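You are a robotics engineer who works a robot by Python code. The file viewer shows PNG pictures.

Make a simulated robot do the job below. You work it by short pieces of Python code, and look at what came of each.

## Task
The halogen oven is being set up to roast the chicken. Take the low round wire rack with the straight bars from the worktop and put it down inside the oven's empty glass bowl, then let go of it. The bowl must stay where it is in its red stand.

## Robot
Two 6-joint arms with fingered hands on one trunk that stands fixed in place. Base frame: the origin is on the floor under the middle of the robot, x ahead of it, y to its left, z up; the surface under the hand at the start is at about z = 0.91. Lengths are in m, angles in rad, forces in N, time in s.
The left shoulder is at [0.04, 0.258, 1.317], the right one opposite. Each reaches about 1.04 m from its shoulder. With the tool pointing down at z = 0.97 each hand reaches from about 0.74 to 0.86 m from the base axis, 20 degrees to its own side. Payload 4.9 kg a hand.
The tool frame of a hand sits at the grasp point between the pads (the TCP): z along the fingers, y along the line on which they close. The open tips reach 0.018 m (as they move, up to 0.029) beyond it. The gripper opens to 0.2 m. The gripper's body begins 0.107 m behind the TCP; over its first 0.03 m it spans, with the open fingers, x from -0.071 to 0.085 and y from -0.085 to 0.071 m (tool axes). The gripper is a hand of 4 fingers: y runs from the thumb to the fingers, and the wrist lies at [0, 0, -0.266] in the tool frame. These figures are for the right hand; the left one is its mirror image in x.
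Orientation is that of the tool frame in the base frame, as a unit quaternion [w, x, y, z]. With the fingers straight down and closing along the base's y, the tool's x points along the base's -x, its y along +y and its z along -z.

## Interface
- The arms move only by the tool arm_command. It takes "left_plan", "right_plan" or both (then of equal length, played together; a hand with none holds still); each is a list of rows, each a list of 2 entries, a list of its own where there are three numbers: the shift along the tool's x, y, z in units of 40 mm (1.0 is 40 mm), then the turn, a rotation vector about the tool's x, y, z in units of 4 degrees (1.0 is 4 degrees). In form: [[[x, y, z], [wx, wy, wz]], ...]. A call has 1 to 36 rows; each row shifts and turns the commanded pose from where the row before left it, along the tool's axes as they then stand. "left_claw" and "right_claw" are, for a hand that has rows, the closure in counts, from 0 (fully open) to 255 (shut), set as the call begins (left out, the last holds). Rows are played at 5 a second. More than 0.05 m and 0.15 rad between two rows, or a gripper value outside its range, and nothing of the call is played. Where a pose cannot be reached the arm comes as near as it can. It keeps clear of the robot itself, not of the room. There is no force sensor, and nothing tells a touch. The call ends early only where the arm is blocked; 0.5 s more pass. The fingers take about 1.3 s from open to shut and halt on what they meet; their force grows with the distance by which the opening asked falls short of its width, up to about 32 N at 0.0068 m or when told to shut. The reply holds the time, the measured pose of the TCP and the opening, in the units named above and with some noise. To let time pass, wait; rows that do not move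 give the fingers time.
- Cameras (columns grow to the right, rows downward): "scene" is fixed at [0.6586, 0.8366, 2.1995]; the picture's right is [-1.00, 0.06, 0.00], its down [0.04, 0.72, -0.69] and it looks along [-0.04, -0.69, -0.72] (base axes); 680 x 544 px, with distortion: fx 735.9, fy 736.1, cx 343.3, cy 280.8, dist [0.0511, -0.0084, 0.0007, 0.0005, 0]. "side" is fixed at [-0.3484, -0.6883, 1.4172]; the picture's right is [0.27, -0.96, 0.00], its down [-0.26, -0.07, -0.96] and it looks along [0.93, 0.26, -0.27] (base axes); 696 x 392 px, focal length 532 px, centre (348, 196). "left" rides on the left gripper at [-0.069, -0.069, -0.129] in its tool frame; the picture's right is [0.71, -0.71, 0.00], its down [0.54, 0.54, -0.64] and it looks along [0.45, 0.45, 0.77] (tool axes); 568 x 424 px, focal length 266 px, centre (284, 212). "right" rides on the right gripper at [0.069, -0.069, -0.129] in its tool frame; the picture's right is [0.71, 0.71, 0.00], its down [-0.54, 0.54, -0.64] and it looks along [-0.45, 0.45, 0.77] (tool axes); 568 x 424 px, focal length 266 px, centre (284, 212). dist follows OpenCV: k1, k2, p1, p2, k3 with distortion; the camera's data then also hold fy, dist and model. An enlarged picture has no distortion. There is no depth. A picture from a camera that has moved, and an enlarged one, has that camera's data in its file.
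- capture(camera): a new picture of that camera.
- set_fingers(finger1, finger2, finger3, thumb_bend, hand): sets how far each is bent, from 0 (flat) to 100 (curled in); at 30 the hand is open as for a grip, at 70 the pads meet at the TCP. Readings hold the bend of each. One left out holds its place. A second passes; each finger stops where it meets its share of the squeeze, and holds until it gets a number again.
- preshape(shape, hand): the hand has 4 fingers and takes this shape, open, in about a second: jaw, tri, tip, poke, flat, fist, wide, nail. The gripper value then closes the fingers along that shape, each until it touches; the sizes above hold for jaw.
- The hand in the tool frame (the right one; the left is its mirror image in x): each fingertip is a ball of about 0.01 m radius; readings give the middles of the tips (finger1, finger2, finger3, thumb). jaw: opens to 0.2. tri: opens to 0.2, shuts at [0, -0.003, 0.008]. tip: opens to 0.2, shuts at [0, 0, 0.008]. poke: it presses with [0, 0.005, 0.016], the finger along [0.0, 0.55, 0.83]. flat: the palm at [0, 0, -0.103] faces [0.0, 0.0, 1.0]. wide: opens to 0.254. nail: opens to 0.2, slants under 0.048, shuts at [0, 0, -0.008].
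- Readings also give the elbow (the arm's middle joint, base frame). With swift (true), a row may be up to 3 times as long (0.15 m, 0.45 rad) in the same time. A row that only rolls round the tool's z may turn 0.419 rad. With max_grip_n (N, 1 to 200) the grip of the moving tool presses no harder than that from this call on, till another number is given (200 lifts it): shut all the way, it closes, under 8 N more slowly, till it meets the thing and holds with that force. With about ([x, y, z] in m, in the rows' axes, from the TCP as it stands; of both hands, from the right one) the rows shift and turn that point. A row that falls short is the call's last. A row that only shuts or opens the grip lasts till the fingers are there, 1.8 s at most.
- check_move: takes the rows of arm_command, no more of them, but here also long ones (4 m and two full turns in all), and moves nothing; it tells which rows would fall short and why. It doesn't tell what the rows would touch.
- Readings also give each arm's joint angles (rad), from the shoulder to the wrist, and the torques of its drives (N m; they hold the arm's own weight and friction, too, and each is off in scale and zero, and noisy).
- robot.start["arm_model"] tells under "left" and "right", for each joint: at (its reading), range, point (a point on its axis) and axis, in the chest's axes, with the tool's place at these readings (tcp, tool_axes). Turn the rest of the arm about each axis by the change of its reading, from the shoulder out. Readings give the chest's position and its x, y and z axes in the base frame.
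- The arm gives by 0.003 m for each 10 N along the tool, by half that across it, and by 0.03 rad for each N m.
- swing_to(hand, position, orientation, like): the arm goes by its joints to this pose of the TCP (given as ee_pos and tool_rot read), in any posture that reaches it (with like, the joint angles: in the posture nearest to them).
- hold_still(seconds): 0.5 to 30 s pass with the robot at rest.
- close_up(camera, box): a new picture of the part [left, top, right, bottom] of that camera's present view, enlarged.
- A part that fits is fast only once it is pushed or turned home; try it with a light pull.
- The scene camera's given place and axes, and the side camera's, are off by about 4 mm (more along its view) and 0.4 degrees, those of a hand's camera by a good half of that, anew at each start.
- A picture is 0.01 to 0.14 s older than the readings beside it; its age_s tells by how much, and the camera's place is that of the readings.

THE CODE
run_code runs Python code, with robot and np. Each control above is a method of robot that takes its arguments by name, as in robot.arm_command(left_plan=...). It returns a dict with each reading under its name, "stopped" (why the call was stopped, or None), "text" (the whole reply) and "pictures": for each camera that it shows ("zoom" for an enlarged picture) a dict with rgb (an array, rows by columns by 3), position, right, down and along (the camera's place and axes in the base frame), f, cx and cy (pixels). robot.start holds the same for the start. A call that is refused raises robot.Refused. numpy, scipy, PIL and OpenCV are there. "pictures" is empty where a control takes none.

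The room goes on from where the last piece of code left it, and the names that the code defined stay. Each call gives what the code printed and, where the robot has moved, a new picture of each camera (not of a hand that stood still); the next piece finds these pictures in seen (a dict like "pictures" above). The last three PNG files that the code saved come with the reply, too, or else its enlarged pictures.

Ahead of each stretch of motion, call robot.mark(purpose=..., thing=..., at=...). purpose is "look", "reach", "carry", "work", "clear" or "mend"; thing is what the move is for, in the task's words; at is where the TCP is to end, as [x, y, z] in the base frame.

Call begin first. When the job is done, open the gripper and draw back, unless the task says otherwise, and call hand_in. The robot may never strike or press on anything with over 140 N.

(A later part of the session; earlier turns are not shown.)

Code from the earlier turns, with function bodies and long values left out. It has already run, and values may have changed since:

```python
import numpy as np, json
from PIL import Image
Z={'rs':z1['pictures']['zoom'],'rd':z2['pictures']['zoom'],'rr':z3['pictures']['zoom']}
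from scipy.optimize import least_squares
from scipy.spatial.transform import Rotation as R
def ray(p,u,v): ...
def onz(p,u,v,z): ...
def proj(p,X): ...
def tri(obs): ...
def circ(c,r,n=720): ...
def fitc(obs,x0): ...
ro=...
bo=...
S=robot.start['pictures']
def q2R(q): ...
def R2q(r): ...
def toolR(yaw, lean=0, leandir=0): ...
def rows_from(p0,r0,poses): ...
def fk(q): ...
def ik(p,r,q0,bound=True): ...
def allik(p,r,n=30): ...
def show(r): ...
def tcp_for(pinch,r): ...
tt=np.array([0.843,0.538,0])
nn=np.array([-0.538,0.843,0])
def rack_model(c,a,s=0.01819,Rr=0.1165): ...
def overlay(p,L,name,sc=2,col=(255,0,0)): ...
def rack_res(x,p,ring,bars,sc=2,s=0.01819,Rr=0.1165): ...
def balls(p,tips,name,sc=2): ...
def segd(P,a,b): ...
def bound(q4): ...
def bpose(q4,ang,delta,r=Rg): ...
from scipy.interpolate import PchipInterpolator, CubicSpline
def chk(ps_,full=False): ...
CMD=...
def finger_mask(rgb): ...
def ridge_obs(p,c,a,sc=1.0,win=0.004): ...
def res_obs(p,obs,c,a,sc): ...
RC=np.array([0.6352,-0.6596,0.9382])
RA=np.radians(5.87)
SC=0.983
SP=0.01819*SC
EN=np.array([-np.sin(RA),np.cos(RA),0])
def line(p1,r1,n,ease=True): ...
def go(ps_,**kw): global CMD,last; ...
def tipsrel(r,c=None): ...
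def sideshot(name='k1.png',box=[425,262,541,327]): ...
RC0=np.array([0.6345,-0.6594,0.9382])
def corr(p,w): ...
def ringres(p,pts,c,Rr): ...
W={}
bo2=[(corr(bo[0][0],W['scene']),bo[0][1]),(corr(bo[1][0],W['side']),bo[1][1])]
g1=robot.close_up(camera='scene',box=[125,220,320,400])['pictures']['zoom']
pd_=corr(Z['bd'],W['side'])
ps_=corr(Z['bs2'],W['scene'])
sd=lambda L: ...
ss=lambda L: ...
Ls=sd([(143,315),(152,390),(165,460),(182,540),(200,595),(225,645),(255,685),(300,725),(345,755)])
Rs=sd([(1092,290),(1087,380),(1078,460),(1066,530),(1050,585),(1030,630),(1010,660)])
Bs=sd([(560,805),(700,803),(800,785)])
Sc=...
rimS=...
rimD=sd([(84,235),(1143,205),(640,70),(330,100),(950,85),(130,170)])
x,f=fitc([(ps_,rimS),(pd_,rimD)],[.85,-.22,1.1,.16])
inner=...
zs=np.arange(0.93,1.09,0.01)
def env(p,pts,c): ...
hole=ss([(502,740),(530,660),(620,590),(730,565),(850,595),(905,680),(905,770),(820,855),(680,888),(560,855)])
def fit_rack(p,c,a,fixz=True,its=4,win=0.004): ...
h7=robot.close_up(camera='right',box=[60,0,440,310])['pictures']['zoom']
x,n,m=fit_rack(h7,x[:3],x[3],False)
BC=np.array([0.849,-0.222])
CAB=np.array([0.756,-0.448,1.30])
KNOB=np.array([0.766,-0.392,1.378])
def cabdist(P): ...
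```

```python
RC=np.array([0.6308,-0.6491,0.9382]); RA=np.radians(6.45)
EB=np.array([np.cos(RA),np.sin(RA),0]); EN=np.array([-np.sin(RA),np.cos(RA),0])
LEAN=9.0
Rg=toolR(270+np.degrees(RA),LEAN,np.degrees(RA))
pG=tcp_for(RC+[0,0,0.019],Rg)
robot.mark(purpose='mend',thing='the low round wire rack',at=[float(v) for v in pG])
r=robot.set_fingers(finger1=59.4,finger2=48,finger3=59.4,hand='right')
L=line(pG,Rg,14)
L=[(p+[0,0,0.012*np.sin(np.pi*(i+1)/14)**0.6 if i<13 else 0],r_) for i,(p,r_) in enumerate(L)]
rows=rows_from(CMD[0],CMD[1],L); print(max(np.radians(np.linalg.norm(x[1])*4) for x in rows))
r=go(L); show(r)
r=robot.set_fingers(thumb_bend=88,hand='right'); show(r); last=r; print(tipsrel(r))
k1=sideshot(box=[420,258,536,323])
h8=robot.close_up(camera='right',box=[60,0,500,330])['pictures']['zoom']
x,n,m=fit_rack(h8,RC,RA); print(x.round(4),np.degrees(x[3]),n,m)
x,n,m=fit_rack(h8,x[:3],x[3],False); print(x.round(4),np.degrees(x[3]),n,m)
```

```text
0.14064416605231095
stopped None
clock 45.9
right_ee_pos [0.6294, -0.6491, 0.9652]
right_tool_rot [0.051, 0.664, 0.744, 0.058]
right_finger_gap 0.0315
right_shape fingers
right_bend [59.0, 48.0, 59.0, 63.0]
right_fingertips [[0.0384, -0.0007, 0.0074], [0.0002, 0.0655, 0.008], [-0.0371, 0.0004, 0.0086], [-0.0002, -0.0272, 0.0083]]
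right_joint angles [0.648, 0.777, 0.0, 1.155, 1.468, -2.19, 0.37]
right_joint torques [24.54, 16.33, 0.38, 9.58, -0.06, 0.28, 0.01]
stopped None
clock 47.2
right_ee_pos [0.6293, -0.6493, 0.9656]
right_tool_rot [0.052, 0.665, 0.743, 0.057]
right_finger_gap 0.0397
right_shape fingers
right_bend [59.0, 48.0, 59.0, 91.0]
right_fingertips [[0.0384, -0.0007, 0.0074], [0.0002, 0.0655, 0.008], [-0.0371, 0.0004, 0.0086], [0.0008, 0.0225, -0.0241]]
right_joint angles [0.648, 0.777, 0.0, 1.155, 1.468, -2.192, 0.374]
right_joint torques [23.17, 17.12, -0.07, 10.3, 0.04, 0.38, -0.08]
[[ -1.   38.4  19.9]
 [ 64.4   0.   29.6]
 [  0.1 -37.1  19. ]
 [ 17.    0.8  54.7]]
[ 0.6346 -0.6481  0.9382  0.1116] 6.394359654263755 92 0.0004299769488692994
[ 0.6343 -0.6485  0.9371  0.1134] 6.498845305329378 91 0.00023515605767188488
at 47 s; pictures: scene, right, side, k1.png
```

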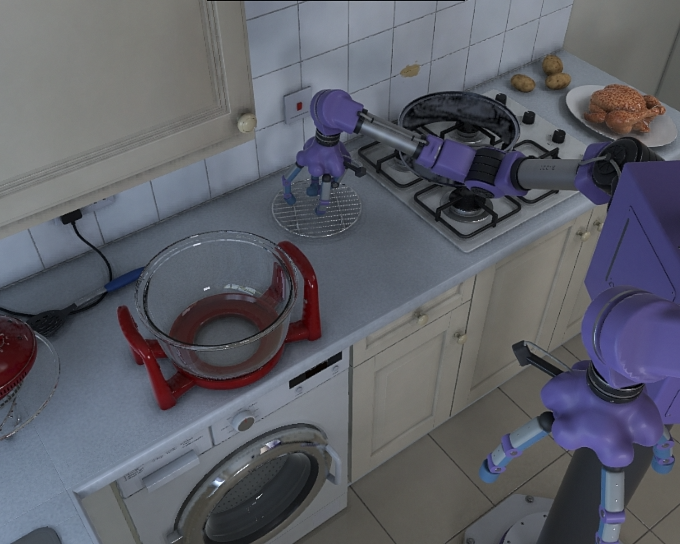

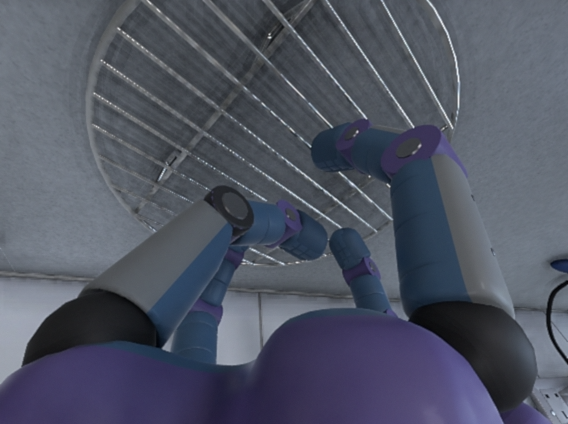

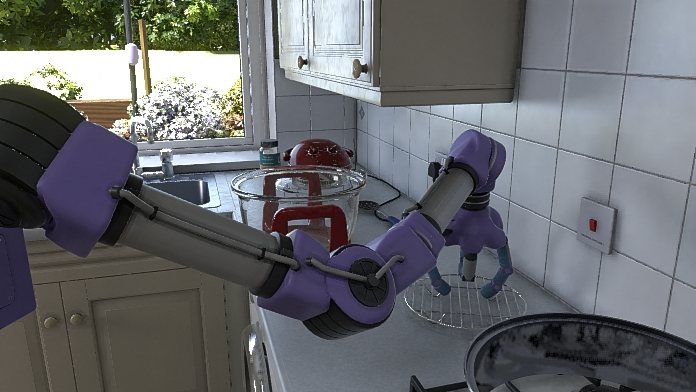

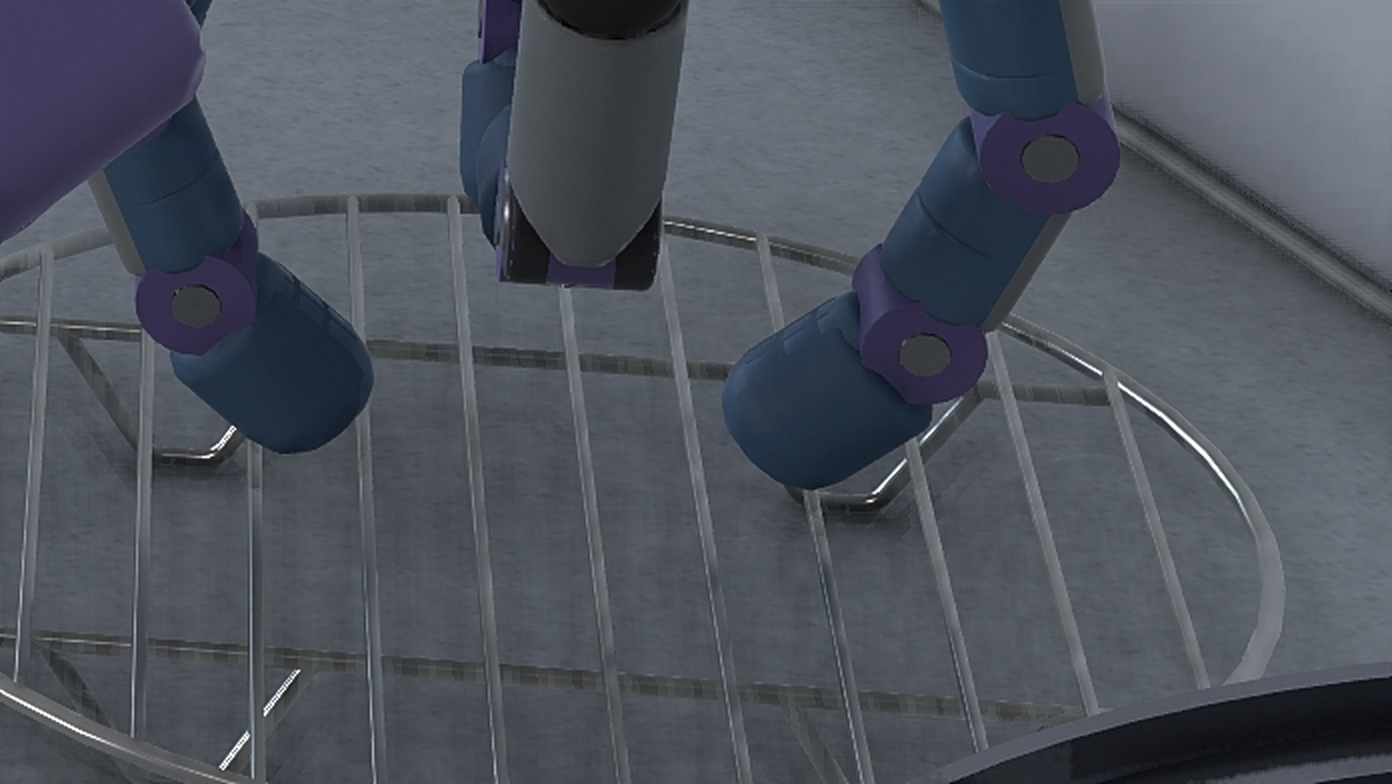

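```python
RC=np.array([0.6322,-0.6466,0.9380])
pS=tcp_for(RC+[0,0,0.0025]-EN*0.0007+EB*0.0007,Rg)
robot.mark(purpose='reach',thing='the low round wire rack',at=[float(v) for v in pS])
L=line(pS,Rg,5); L=[(np.r_[(pS[:2] if i>0 else (p[:2]+pS[:2])/2),p[2]],r_) for i,(p,r_) in enumerate(L)]
r=go(L,max_grip_n=16); show(r); print(tipsrel(r))
k1=sideshot('k1.png',[420,262,536,327])
r=robot.set_fingers(finger1=69,finger3=69,hand='right'); show(r); print(tipsrel(r)); last=r
k2=sideshot('k2.png',[420,262,536,327])
```

```text
stopped None
clock 48.7
right_ee_pos [0.6319, -0.6477, 0.9515]
right_tool_rot [0.052, 0.665, 0.743, 0.058]
right_finger_gap 0.0373
right_shape fingers
right_bend [60.0, 48.0, 60.0, 87.0]
right_fingertips [[0.0358, -0.0001, 0.0084], [0.0002, 0.0655, 0.008], [-0.0352, 0.0002, 0.0069], [-0.0002, 0.0232, -0.0234]]
right_joint angles [0.642, 0.763, 0.0, 1.136, 1.429, -2.149, 0.34]
right_joint torques [20.38, 14.92, 0.21, 7.49, -0.28, 0.26, -0.01]
[[  0.9  34.7   5.2]
 [ 65.5  -1.   15.8]
 [  0.8 -36.3   6.7]
 [ 18.9  -1.3  40.2]]
stopped None
clock 49.6
right_ee_pos [0.6319, -0.6477, 0.952]
right_tool_rot [0.052, 0.665, 0.743, 0.059]
right_finger_gap 0.0373
right_shape fingers
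right_bend [60.0, 48.0, 60.0, 88.0]
right_fingertips [[0.0351, 0.0, 0.0093], [0.0002, 0.0655, 0.008], [-0.0342, -0.0001, 0.009], [0.0, 0.0231, -0.0215]]
right_joint angles [0.642, 0.764, 0.0, 1.136, 1.431, -2.15, 0.34]
right_joint torques [20.73, 14.75, -0.16, 6.83, -0.02, 0.06, -0.04]
[[  1.1  34.    4.9]
 [ 65.5  -1.   16.4]
 [  0.8 -35.3   5.1]
 [ 19.   -1.1  38.9]]
at 50 s; pictures: scene, right, side, k1.png, k2.png
```

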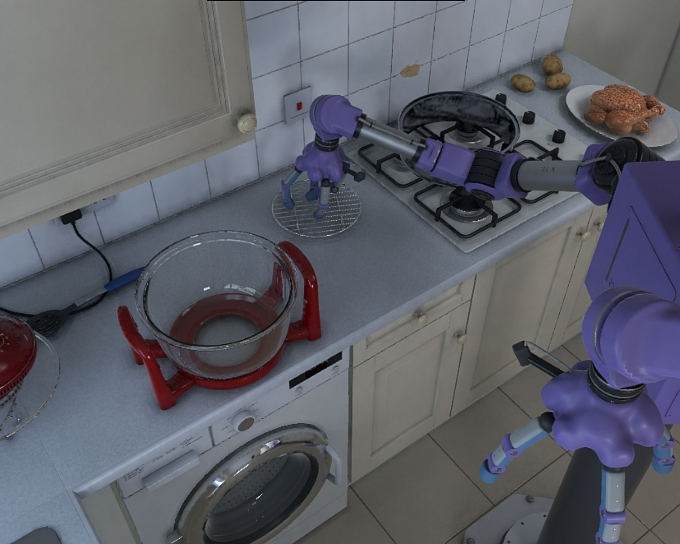

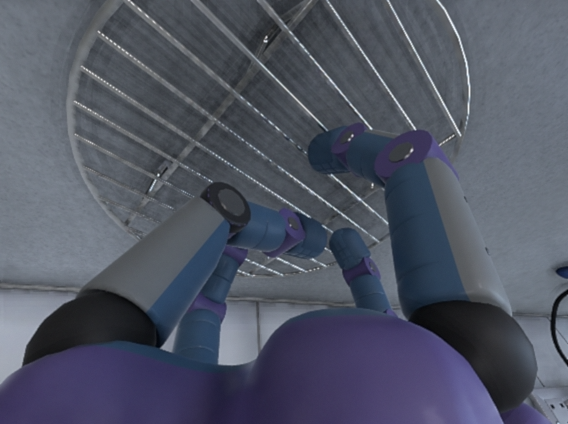

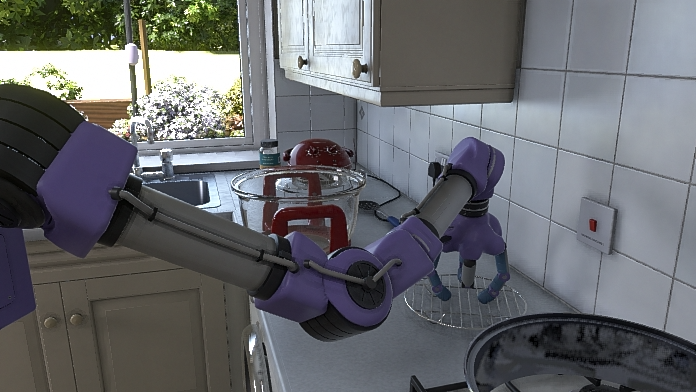

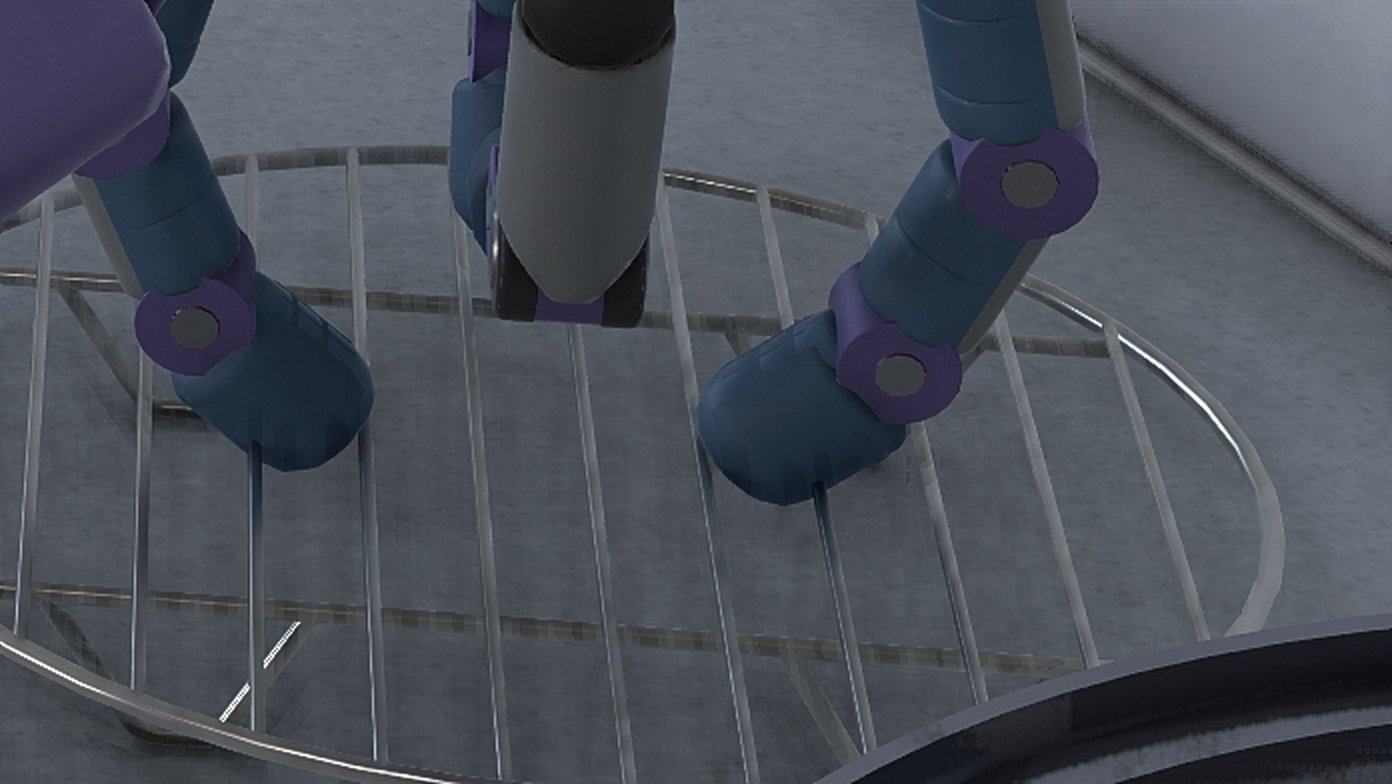

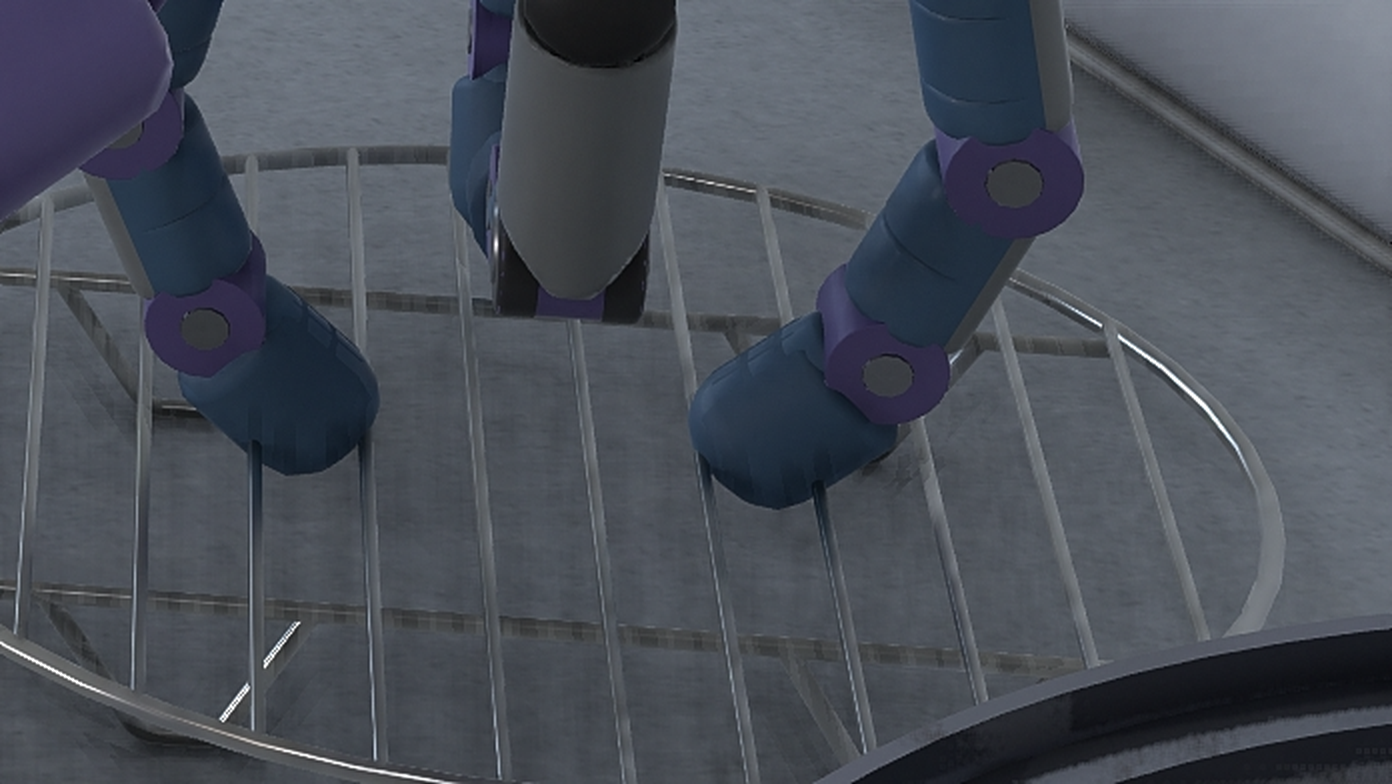

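```python
pL=CMD[0]+[0,0,0.016]
robot.mark(purpose='carry',thing='the low round wire rack',at=[float(v) for v in pL])
r=go(line(pL,Rg,8,False)); show(r); print(tipsrel(r))
k1=sideshot('k1.png',[405,255,545,334])
```

```text
stopped None
clock 51.5
right_ee_pos [0.6316, -0.6467, 0.9634]
right_tool_rot [0.052, 0.665, 0.742, 0.058]
right_finger_gap 0.0352
right_shape fingers
right_bend [61.0, 48.0, 61.0, 88.0]
right_fingertips [[0.031, -0.0003, 0.0107], [0.0002, 0.0655, 0.008], [-0.0306, 0.0003, 0.0085], [0.0, 0.0231, -0.0215]]
right_joint angles [0.654, 0.77, 0.0, 1.148, 1.457, -2.187, 0.37]
right_joint torques [24.68, 16.9, 0.15, 9.68, 0.05, 0.21, -0.02]
[[  0.9  31.   14.8]
 [ 65.3  -0.   27.7]
 [  0.9 -30.6  17.1]
 [ 18.9  -0.1  50.2]]
at 52 s; pictures: scene, right, side, k1.png
```

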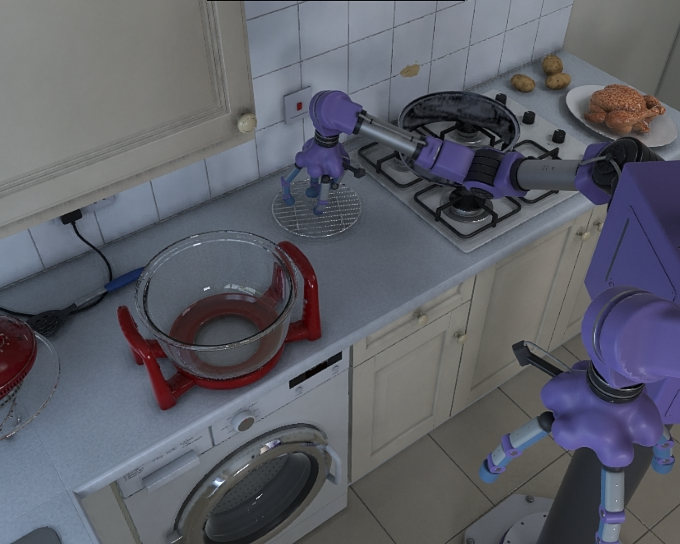

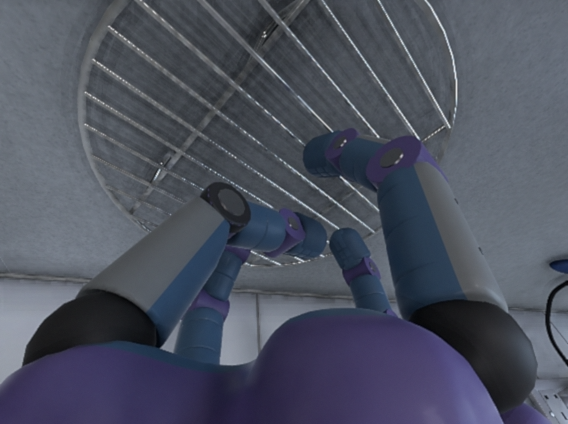

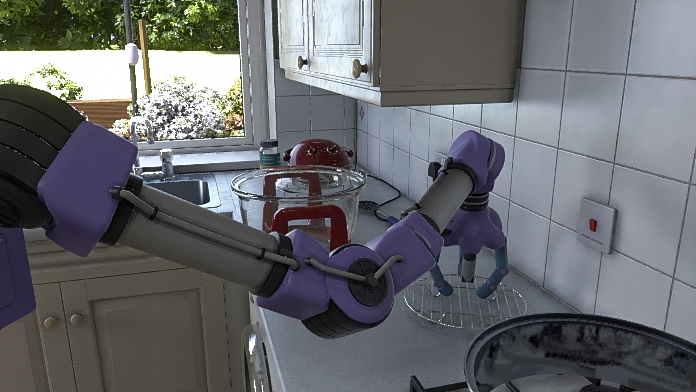

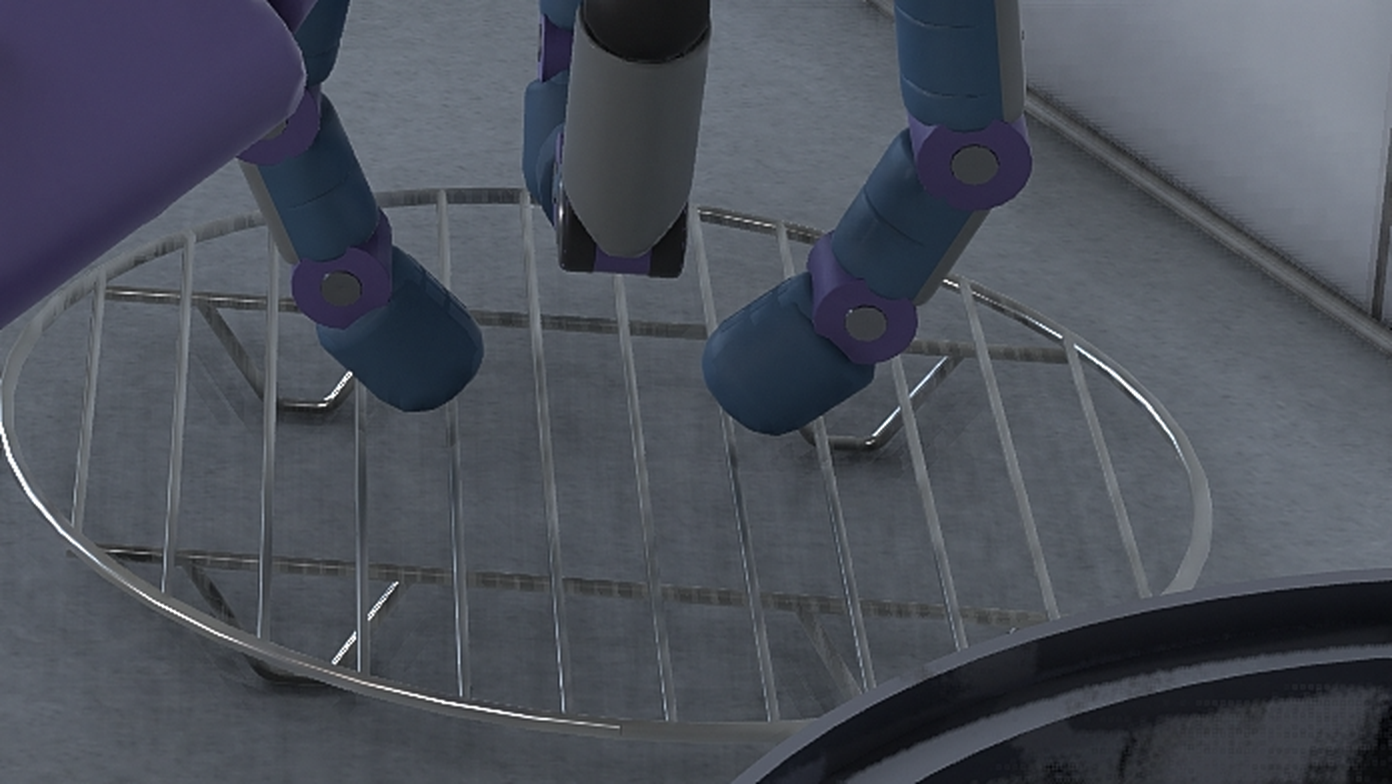

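```python
pN=CMD[0]+[0,0,-0.0078]
robot.mark(purpose='mend',thing='the low round wire rack',at=[float(v) for v in pN])
r=robot.set_fingers(finger1=59,finger3=59,hand='right'); print(tipsrel(r))
r=go(line(pN,Rg,2)); show(r); print(tipsrel(r))
r=robot.set_fingers(finger1=66,finger3=66,hand='right'); show(r); print(tipsrel(r)); last=r
k2=sideshot('k2.png',[420,262,536,327])
```

```text
[[  0.3  37.1  16.5]
 [ 65.2  -0.2  27.6]
 [  0.4 -37.6  17.8]
 [ 18.7  -0.3  50.1]]
stopped None
clock 53.3
right_ee_pos [0.6307, -0.6472, 0.957]
right_tool_rot [0.051, 0.665, 0.742, 0.059]
right_finger_gap 0.038
right_shape fingers
right_bend [59.0, 48.0, 59.0, 88.0]
right_fingertips [[0.0366, -0.0001, 0.0074], [0.0002, 0.0655, 0.008], [-0.0385, -0.0001, 0.0084], [0.0, 0.0231, -0.0215]]
right_joint angles [0.644, 0.766, 0.0, 1.141, 1.44, -2.164, 0.353]
right_joint torques [24.0, 16.08, -0.36, 9.81, 0.04, 0.33, -0.03]
[[ -0.4  36.2  11.8]
 [ 64.4  -0.4  21.3]
 [ -0.5 -38.9  10.6]
 [ 17.9  -0.6  43.8]]
stopped None
clock 54.6
right_ee_pos [0.6305, -0.6472, 0.9583]
right_tool_rot [0.053, 0.665, 0.742, 0.059]
right_finger_gap 0.0372
right_shape fingers
right_bend [60.0, 48.0, 60.0, 88.0]
right_fingertips [[0.032, -0.0002, 0.0127], [0.0002, 0.0655, 0.008], [-0.0311, -0.0003, 0.0116], [0.0, 0.0231, -0.0215]]
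right_joint angles [0.646, 0.768, 0.0, 1.143, 1.443, -2.168, 0.354]
right_joint torques [21.36, 15.34, 0.0, 8.36, 0.0, 0.04, -0.02]
[[  0.2  31.6   7.7]
 [ 64.2  -0.4  22.8]
 [ -0.3 -31.5   8.8]
 [ 17.7  -0.5  45.2]]
at 55 s; pictures: scene, right, side, k2.png
```

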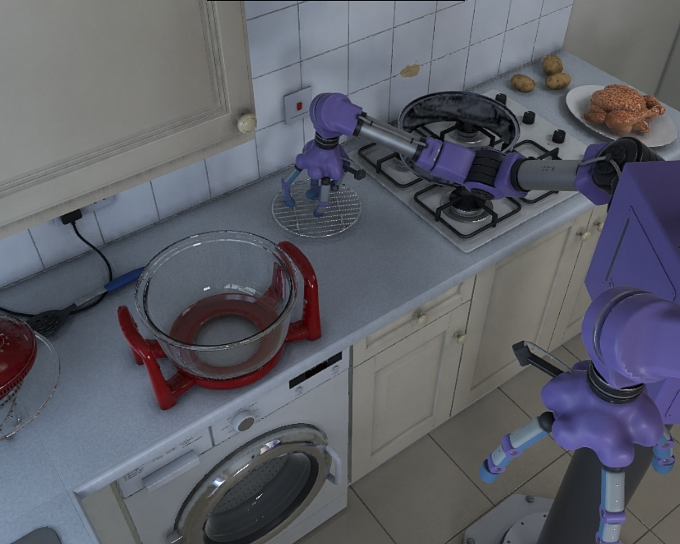

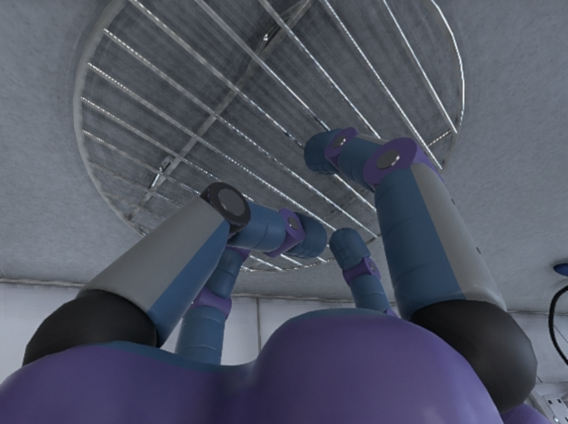

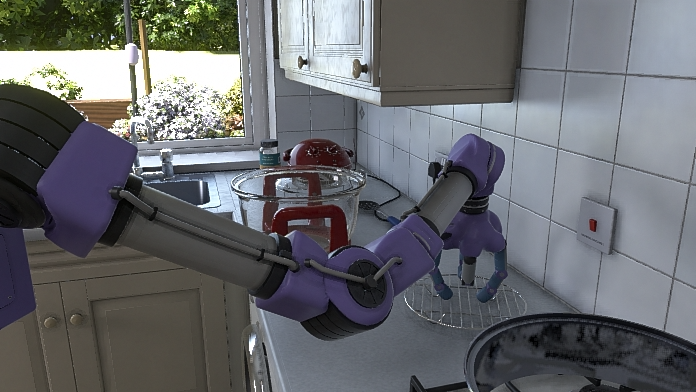

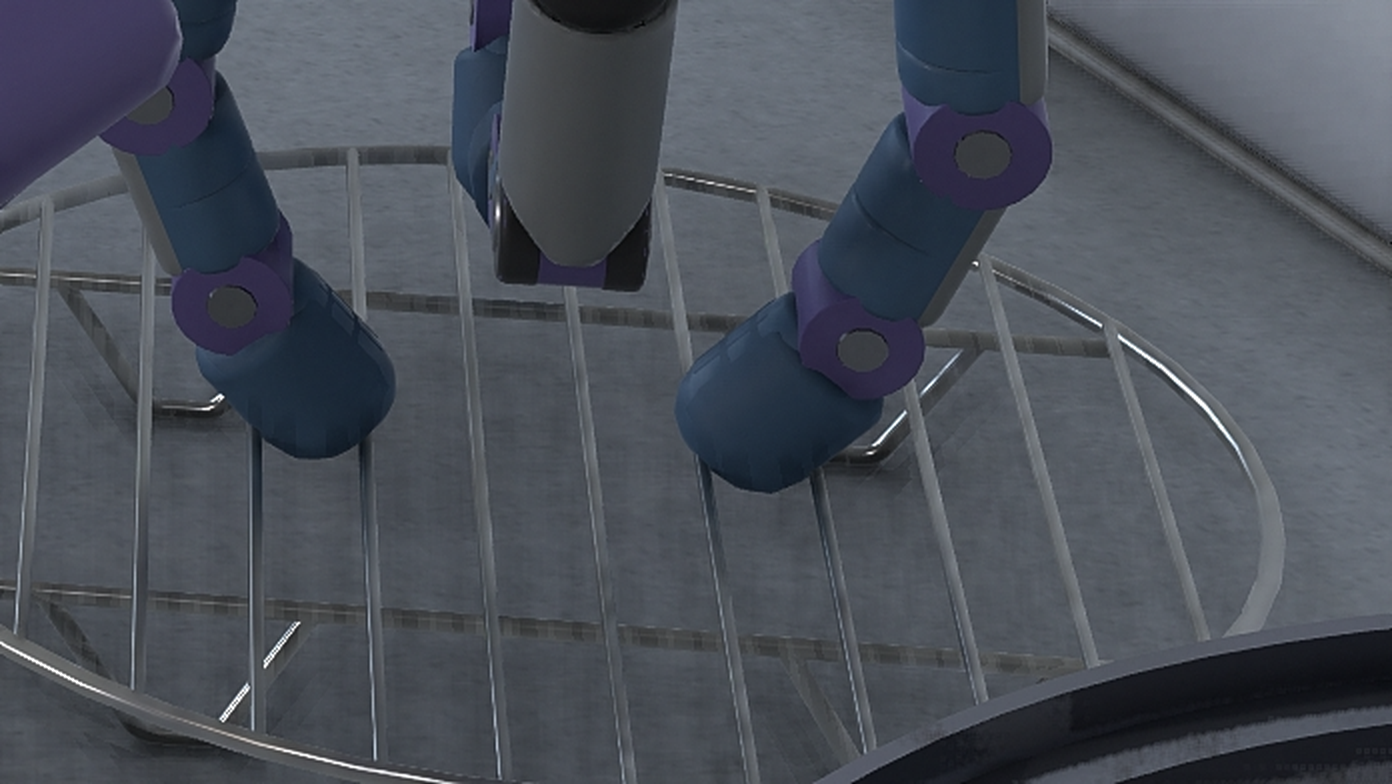

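```python
pL=CMD[0]+[0,0,0.016]
robot.mark(purpose='carry',thing='the low round wire rack',at=[float(v) for v in pL])
r=go(line(pL,Rg,8,False)); show(r); print(tipsrel(r))
k1=sideshot('k1.png',[420,262,536,327])
```

```text
stopped None
clock 56.5
right_ee_pos [0.6325, -0.6486, 0.9726]
right_tool_rot [0.052, 0.665, 0.742, 0.058]
right_finger_gap 0.0328
right_shape fingers
right_bend [63.0, 48.0, 64.0, 88.0]
right_fingertips [[0.0248, -0.0008, 0.0108], [0.0002, 0.0655, 0.008], [-0.0227, 0.0001, 0.0108], [0.0, 0.0231, -0.0215]]
right_joint angles [0.665, 0.773, 0.0, 1.154, 1.471, -2.211, 0.386]
right_joint torques [24.72, 16.73, 0.04, 9.76, 0.11, 0.18, -0.01]
[[  1.   22.8  23.8]
 [ 66.   -2.   36.9]
 [  1.8 -24.7  23.9]
 [ 19.6  -2.1  59.4]]
at 57 s; pictures: scene, right, side, k1.png
```

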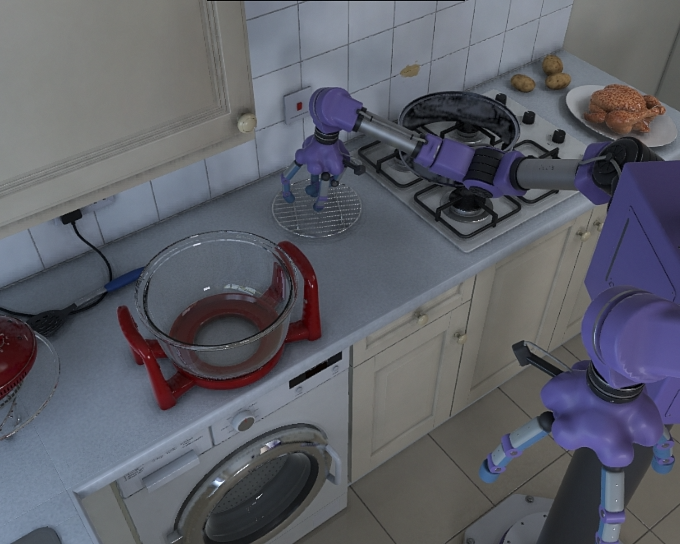

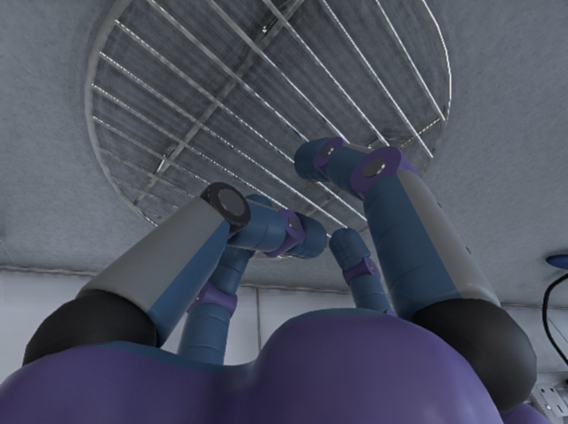

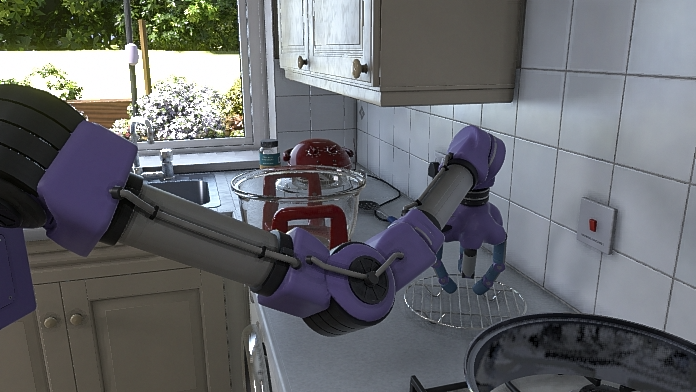

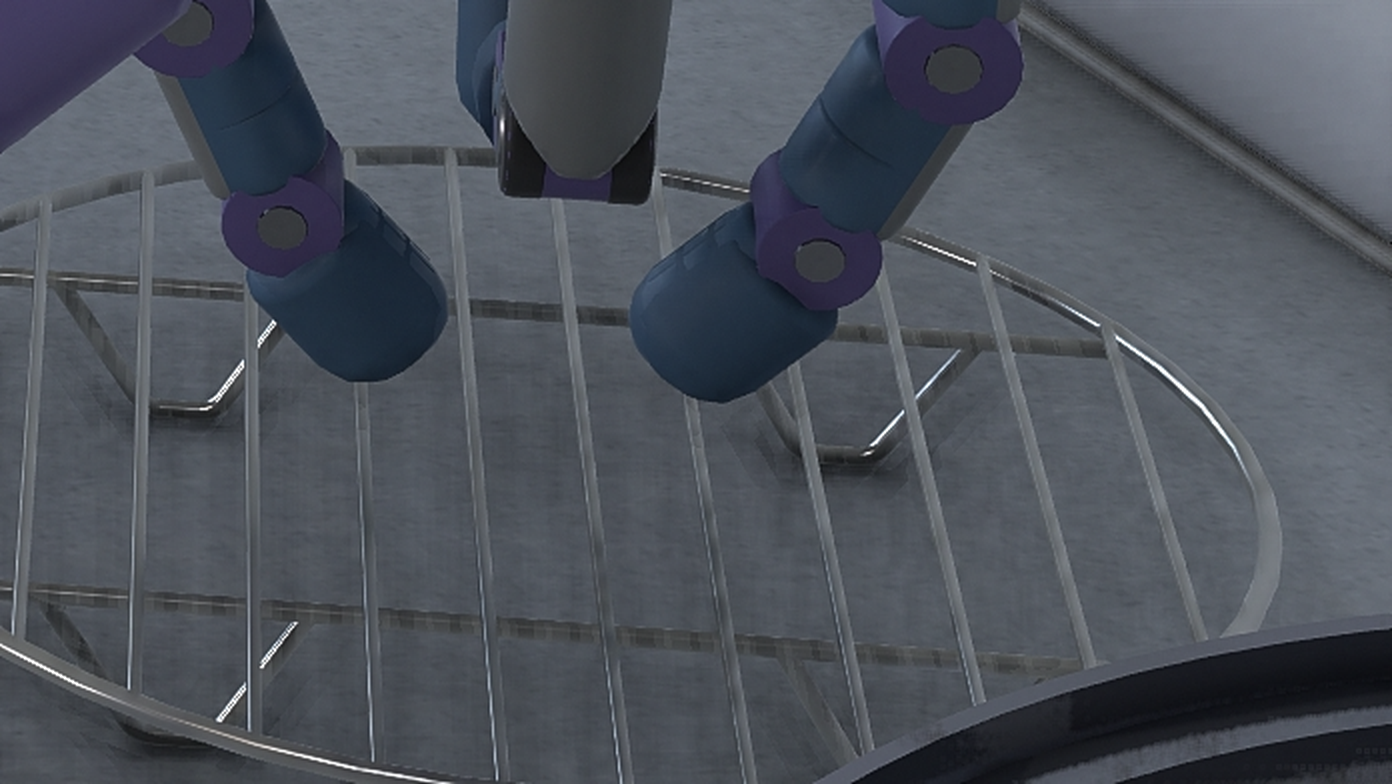

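```python
outer=np.array([[0,0.923],[0.075,0.923],[0.092,0.9255],[0.105,0.931],[0.118,0.940],[0.126,0.950],[0.132,0.960],[0.137,0.970],[0.1403,0.980],[0.1425,0.990],[0.145,1.0],[0.1485,1.025],[0.150,1.05],[0.1515,1.08]])
tp=np.r_[0,np.cumsum(np.linalg.norm(np.diff(outer,axis=0),axis=1))]
OUT=PchipInterpolator(tp,outer)(np.linspace(0,tp[-1],600))
dO=np.gradient(OUT,axis=0); NO=np.c_[-dO[:,1],dO[:,0]]; NO/=np.linalg.norm(NO,axis=1)[:,None]
from scipy.spatial import cKDTree
KT=cKDTree(OUT); TH=0.005
def clear(P):  # distance inside the inner glass surface; P relative to bowl axis
    P=np.atleast_2d(P); q=np.c_[np.hypot(P[:,0],P[:,1]),P[:,2]]; d,i=KT.query(q)
    return ((q-OUT[i])*NO[i]).sum(1)-TH
ringP=circ([0,0,0],0.1146,73); feetP=np.array([[sx*0.0575,sy*0.056,-0.0255] for sx in(-1,1) for sy in (-1,1)])
def lowest(beta,phi,tau,e):
    b,f=np.radians([beta,phi]); rb=0.1146+0.0113*np.cos(f)
    B=np.array([[rb*np.cos(b),s*rb*np.sin(b),0.0113*np.sin(f)] for s in(-1,1)]); Rt=R.from_euler('y',tau,degrees=True)
    for z in np.arange(1.01,0.94,-0.0005):
        c=np.array([-e,0,z]); m=[(clear(Rt.apply(B)+c)-0.0105).min(),(clear(Rt.apply(ringP)+c)-0.002).min(),(clear(Rt.apply(feetP)+c)-0.0015).min()]
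        if min(m)<0: return z,np.round(m,4)
z0=[z for z in np.arange(0.98,0.94,-0.0005) if (clear(feetP+[0,0,z])-0.0015).min()<0][0]; print('rest z',z0)
for beta in (90,80,75,70,60):
    for phi in (0,15,30):
        out=[]
        for tau in (0,8,14):
            best=min(((lowest(beta,phi,tau,e)[0],e) for e in np.arange(0,0.03,0.002)))
            out.append((tau,round((best[0]-z0)*1000),round(best[1]*1000)))
        print(beta,phi,out)
```

```text
rest z 0.9550000000000027
90 0 [(0, 31, 0), (8, 31, 0), (14, 31, 0)]
90 15 [(0, 27, 0), (8, 27, 0), (14, 27, 0)]
90 30 [(0, 20, 0), (8, 20, 0), (14, 20, 0)]
80 0 [(0, 25, 16), (8, 28, 16), (14, 30, 18)]
80 15 [(0, 21, 16), (8, 24, 16), (14, 26, 20)]
80 30 [(0, 15, 14), (8, 18, 20), (14, 20, 18)]
75 0 [(0, 21, 16), (8, 24, 22), (14, 27, 24)]
75 15 [(0, 18, 14), (8, 20, 22), (14, 23, 24)]
75 30 [(0, 13, 12), (8, 16, 20), (14, 18, 26)]
70 0 [(0, 18, 16), (8, 22, 22), (14, 25, 26)]
70 15 [(0, 15, 14), (8, 19, 20), (14, 21, 26)]
70 30 [(0, 11, 12), (8, 14, 20), (14, 17, 26)]
60 0 [(0, 14, 14), (8, 19, 20), (14, 21, 26)]
60 15 [(0, 12, 12), (8, 15, 20), (14, 18, 26)]
60 30 [(0, 9, 10), (8, 11, 20), (14, 15, 24)]
at 57 s; pictures: none, as the robot has not moved
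```

```python
h9=robot.close_up(camera='right',box=[60,0,500,330])['pictures']['zoom']
x,n,m=fit_rack(h9,np.array([0.6343,-0.6485,0.9375]),RA,False); print(x.round(4),np.degrees(x[3]),n,m)
RC=np.array([0.6322,-0.6463,0.9380]); OFF=0.027
ball=np.array([0,0,0.002])
pO=tcp_for(RC+EB*OFF+[0,0,0.0012],Rg)
robot.mark(purpose='reach',thing='the low round wire rack',at=[float(v) for v in pO])
r=robot.set_fingers(finger1=10,finger3=10,hand='right'); print(r['right_bend'],tipsrel(r))
pU=pO+[0,0,0.017]
L=line(np.r_[pO[:2],CMD[0][2]],Rg,4)+[(np.r_[pO[:2],(CMD[0][2]+pU[2])/2],Rg),(pU,Rg)]
r=go(L,max_grip_n=200); show(r); print(tipsrel(r))
k1=sideshot('k1.png',[390,245,550,335])
```

```text
[ 0.6341 -0.648   0.938   0.1111] 6.364366910289799 91 0.00031643080607917165
[50.0, 48.0, 51.0, 90.0] [[  3.   52.   16.1]
 [ 66.   -2.2  36.6]
 [  2.7 -54.4  16.2]
 [ 19.5  -2.3  59.1]]
stopped None
clock 59.5
right_ee_pos [0.658, -0.6426, 0.9578]
right_tool_rot [0.051, 0.664, 0.743, 0.059]
right_finger_gap 0.1114
right_shape fingers
right_bend [23.0, 48.0, 21.0, 91.0]
right_fingertips [[0.1208, 0.0, 0.0026], [0.0002, 0.0655, 0.008], [-0.123, -0.0003, 0.0012], [0.0003, 0.0237, -0.024]]
right_joint angles [0.747, 0.698, 0.0, 1.033, 1.335, -2.152, 0.302]
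right_joint torques [25.99, 14.52, -0.29, 10.31, 0.01, 0.31, -0.02]
[[  26.5  121.6   17.5]
 [  92.     1.    22.1]
 [  25.9 -122.2   18.3]
 [  45.7    1.    47.2]]
at 59 s; pictures: scene, right, side, k1.png
```

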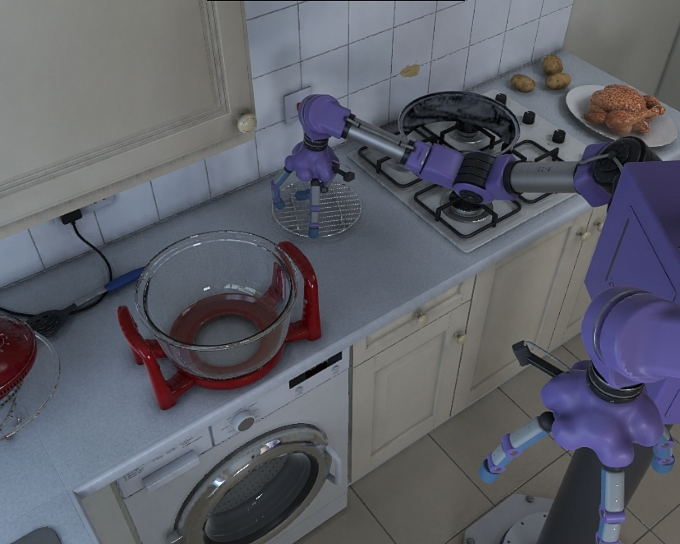

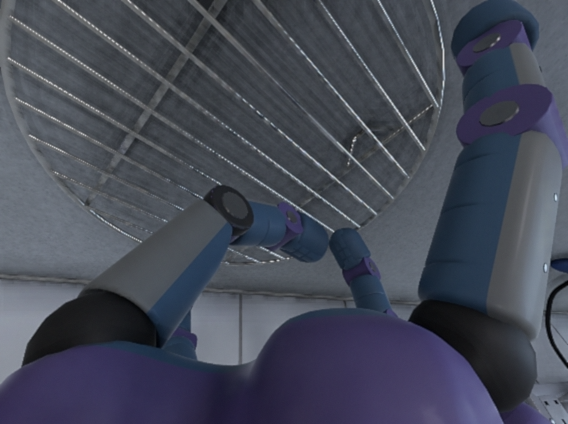

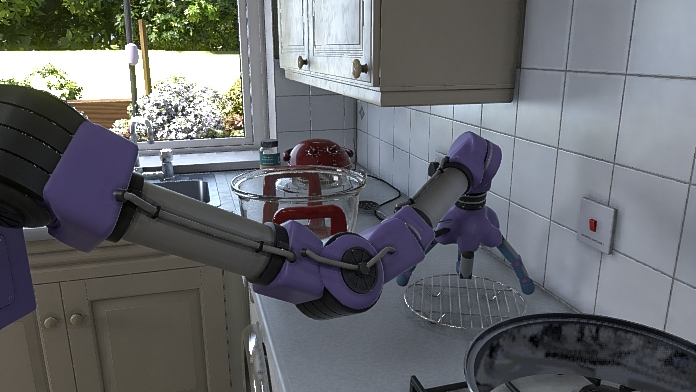

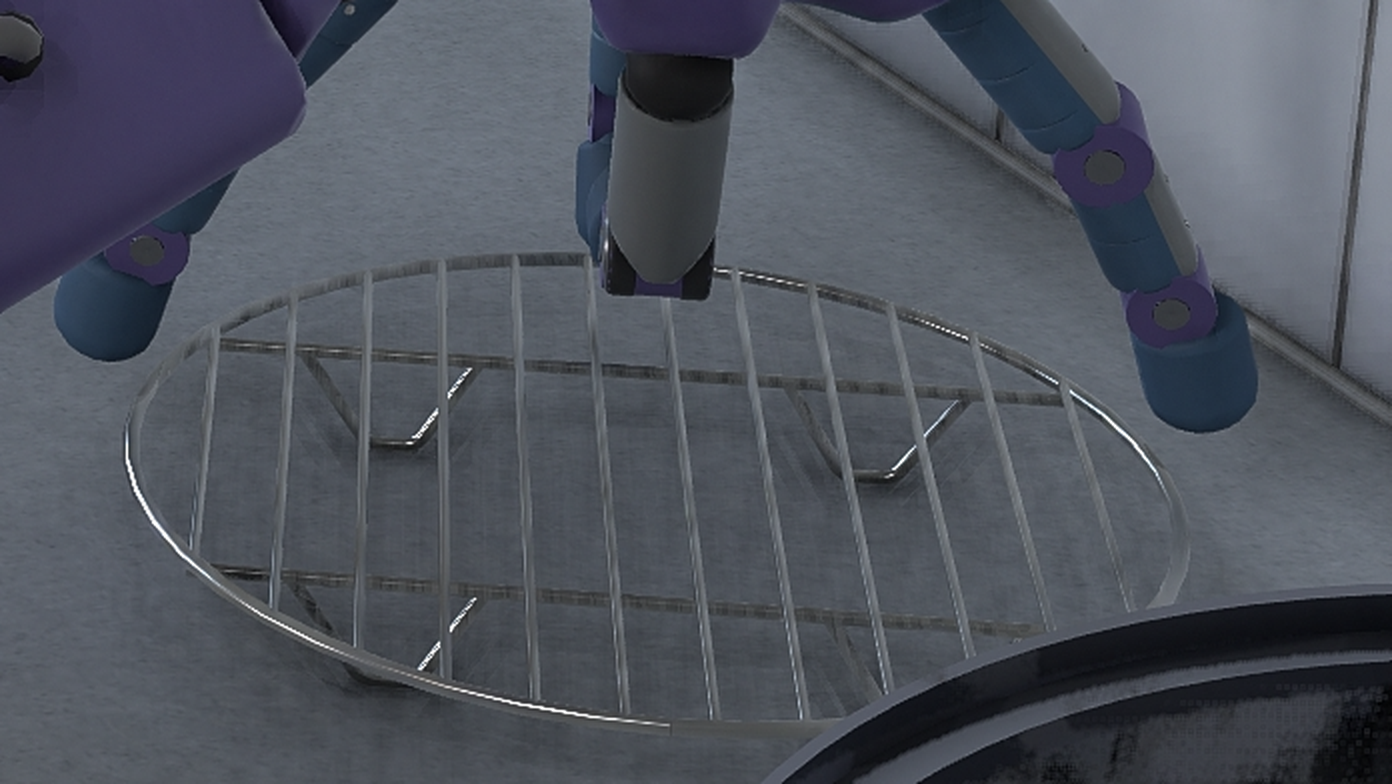

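```python
pO2=pO+[0,0,0.0003]
r=go([CMD]+line(pO2,Rg,4)); show(r); print(tipsrel(r))
if min(abs(r['right_fingertips'][0][0]),abs(r['right_fingertips'][2][0]))>0.127:
    r=robot.set_fingers(finger1=30,finger3=30,hand='right'); show(r); print(tipsrel(r)); last=r
k1=sideshot('k1.png',[390,245,550,335])
```

```text
stopped None
clock 60.8
right_ee_pos [0.6576, -0.6428, 0.9421]
right_tool_rot [0.051, 0.665, 0.742, 0.059]
right_finger_gap 0.127
right_shape fingers
right_bend [10.0, 48.0, 10.0, 90.0]
right_fingertips [[0.1387, 0.0002, -0.0105], [0.0002, 0.0655, 0.008], [-0.1389, -0.0008, -0.0089], [0.0001, 0.0242, -0.0276]]
right_joint angles [0.735, 0.691, 0.0, 1.014, 1.306, -2.105, 0.267]
right_joint torques [25.21, 14.34, 0.04, 10.37, -0.08, 0.33, -0.06]
[[  24.6  139.3   14.9]
 [  91.6    0.6    6.4]
 [  23.  -138.3   12.4]
 [  45.2    0.6   35.1]]
stopped None
clock 62.0
right_ee_pos [0.6586, -0.643, 0.9441]
right_tool_rot [0.053, 0.665, 0.743, 0.057]
right_finger_gap 0.1114
right_shape fingers
right_bend [23.0, 48.0, 23.0, 90.0]
right_fingertips [[0.1217, 0.0004, 0.0028], [0.0012, 0.0654, 0.0077], [-0.1212, -0.0005, 0.0029], [0.0001, 0.0242, -0.0276]]
right_joint angles [0.735, 0.693, 0.0, 1.018, 1.306, -2.107, 0.269]
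right_joint torques [24.79, 13.21, -0.55, 9.19, 0.1, 0.13, -0.02]
[[  27.7  122.     3. ]
 [  92.4    1.4    8.6]
 [  26.3 -120.9    3.5]
 [  46.2    0.5   37.1]]
at 62 s; pictures: scene, right, side, k1.png
```

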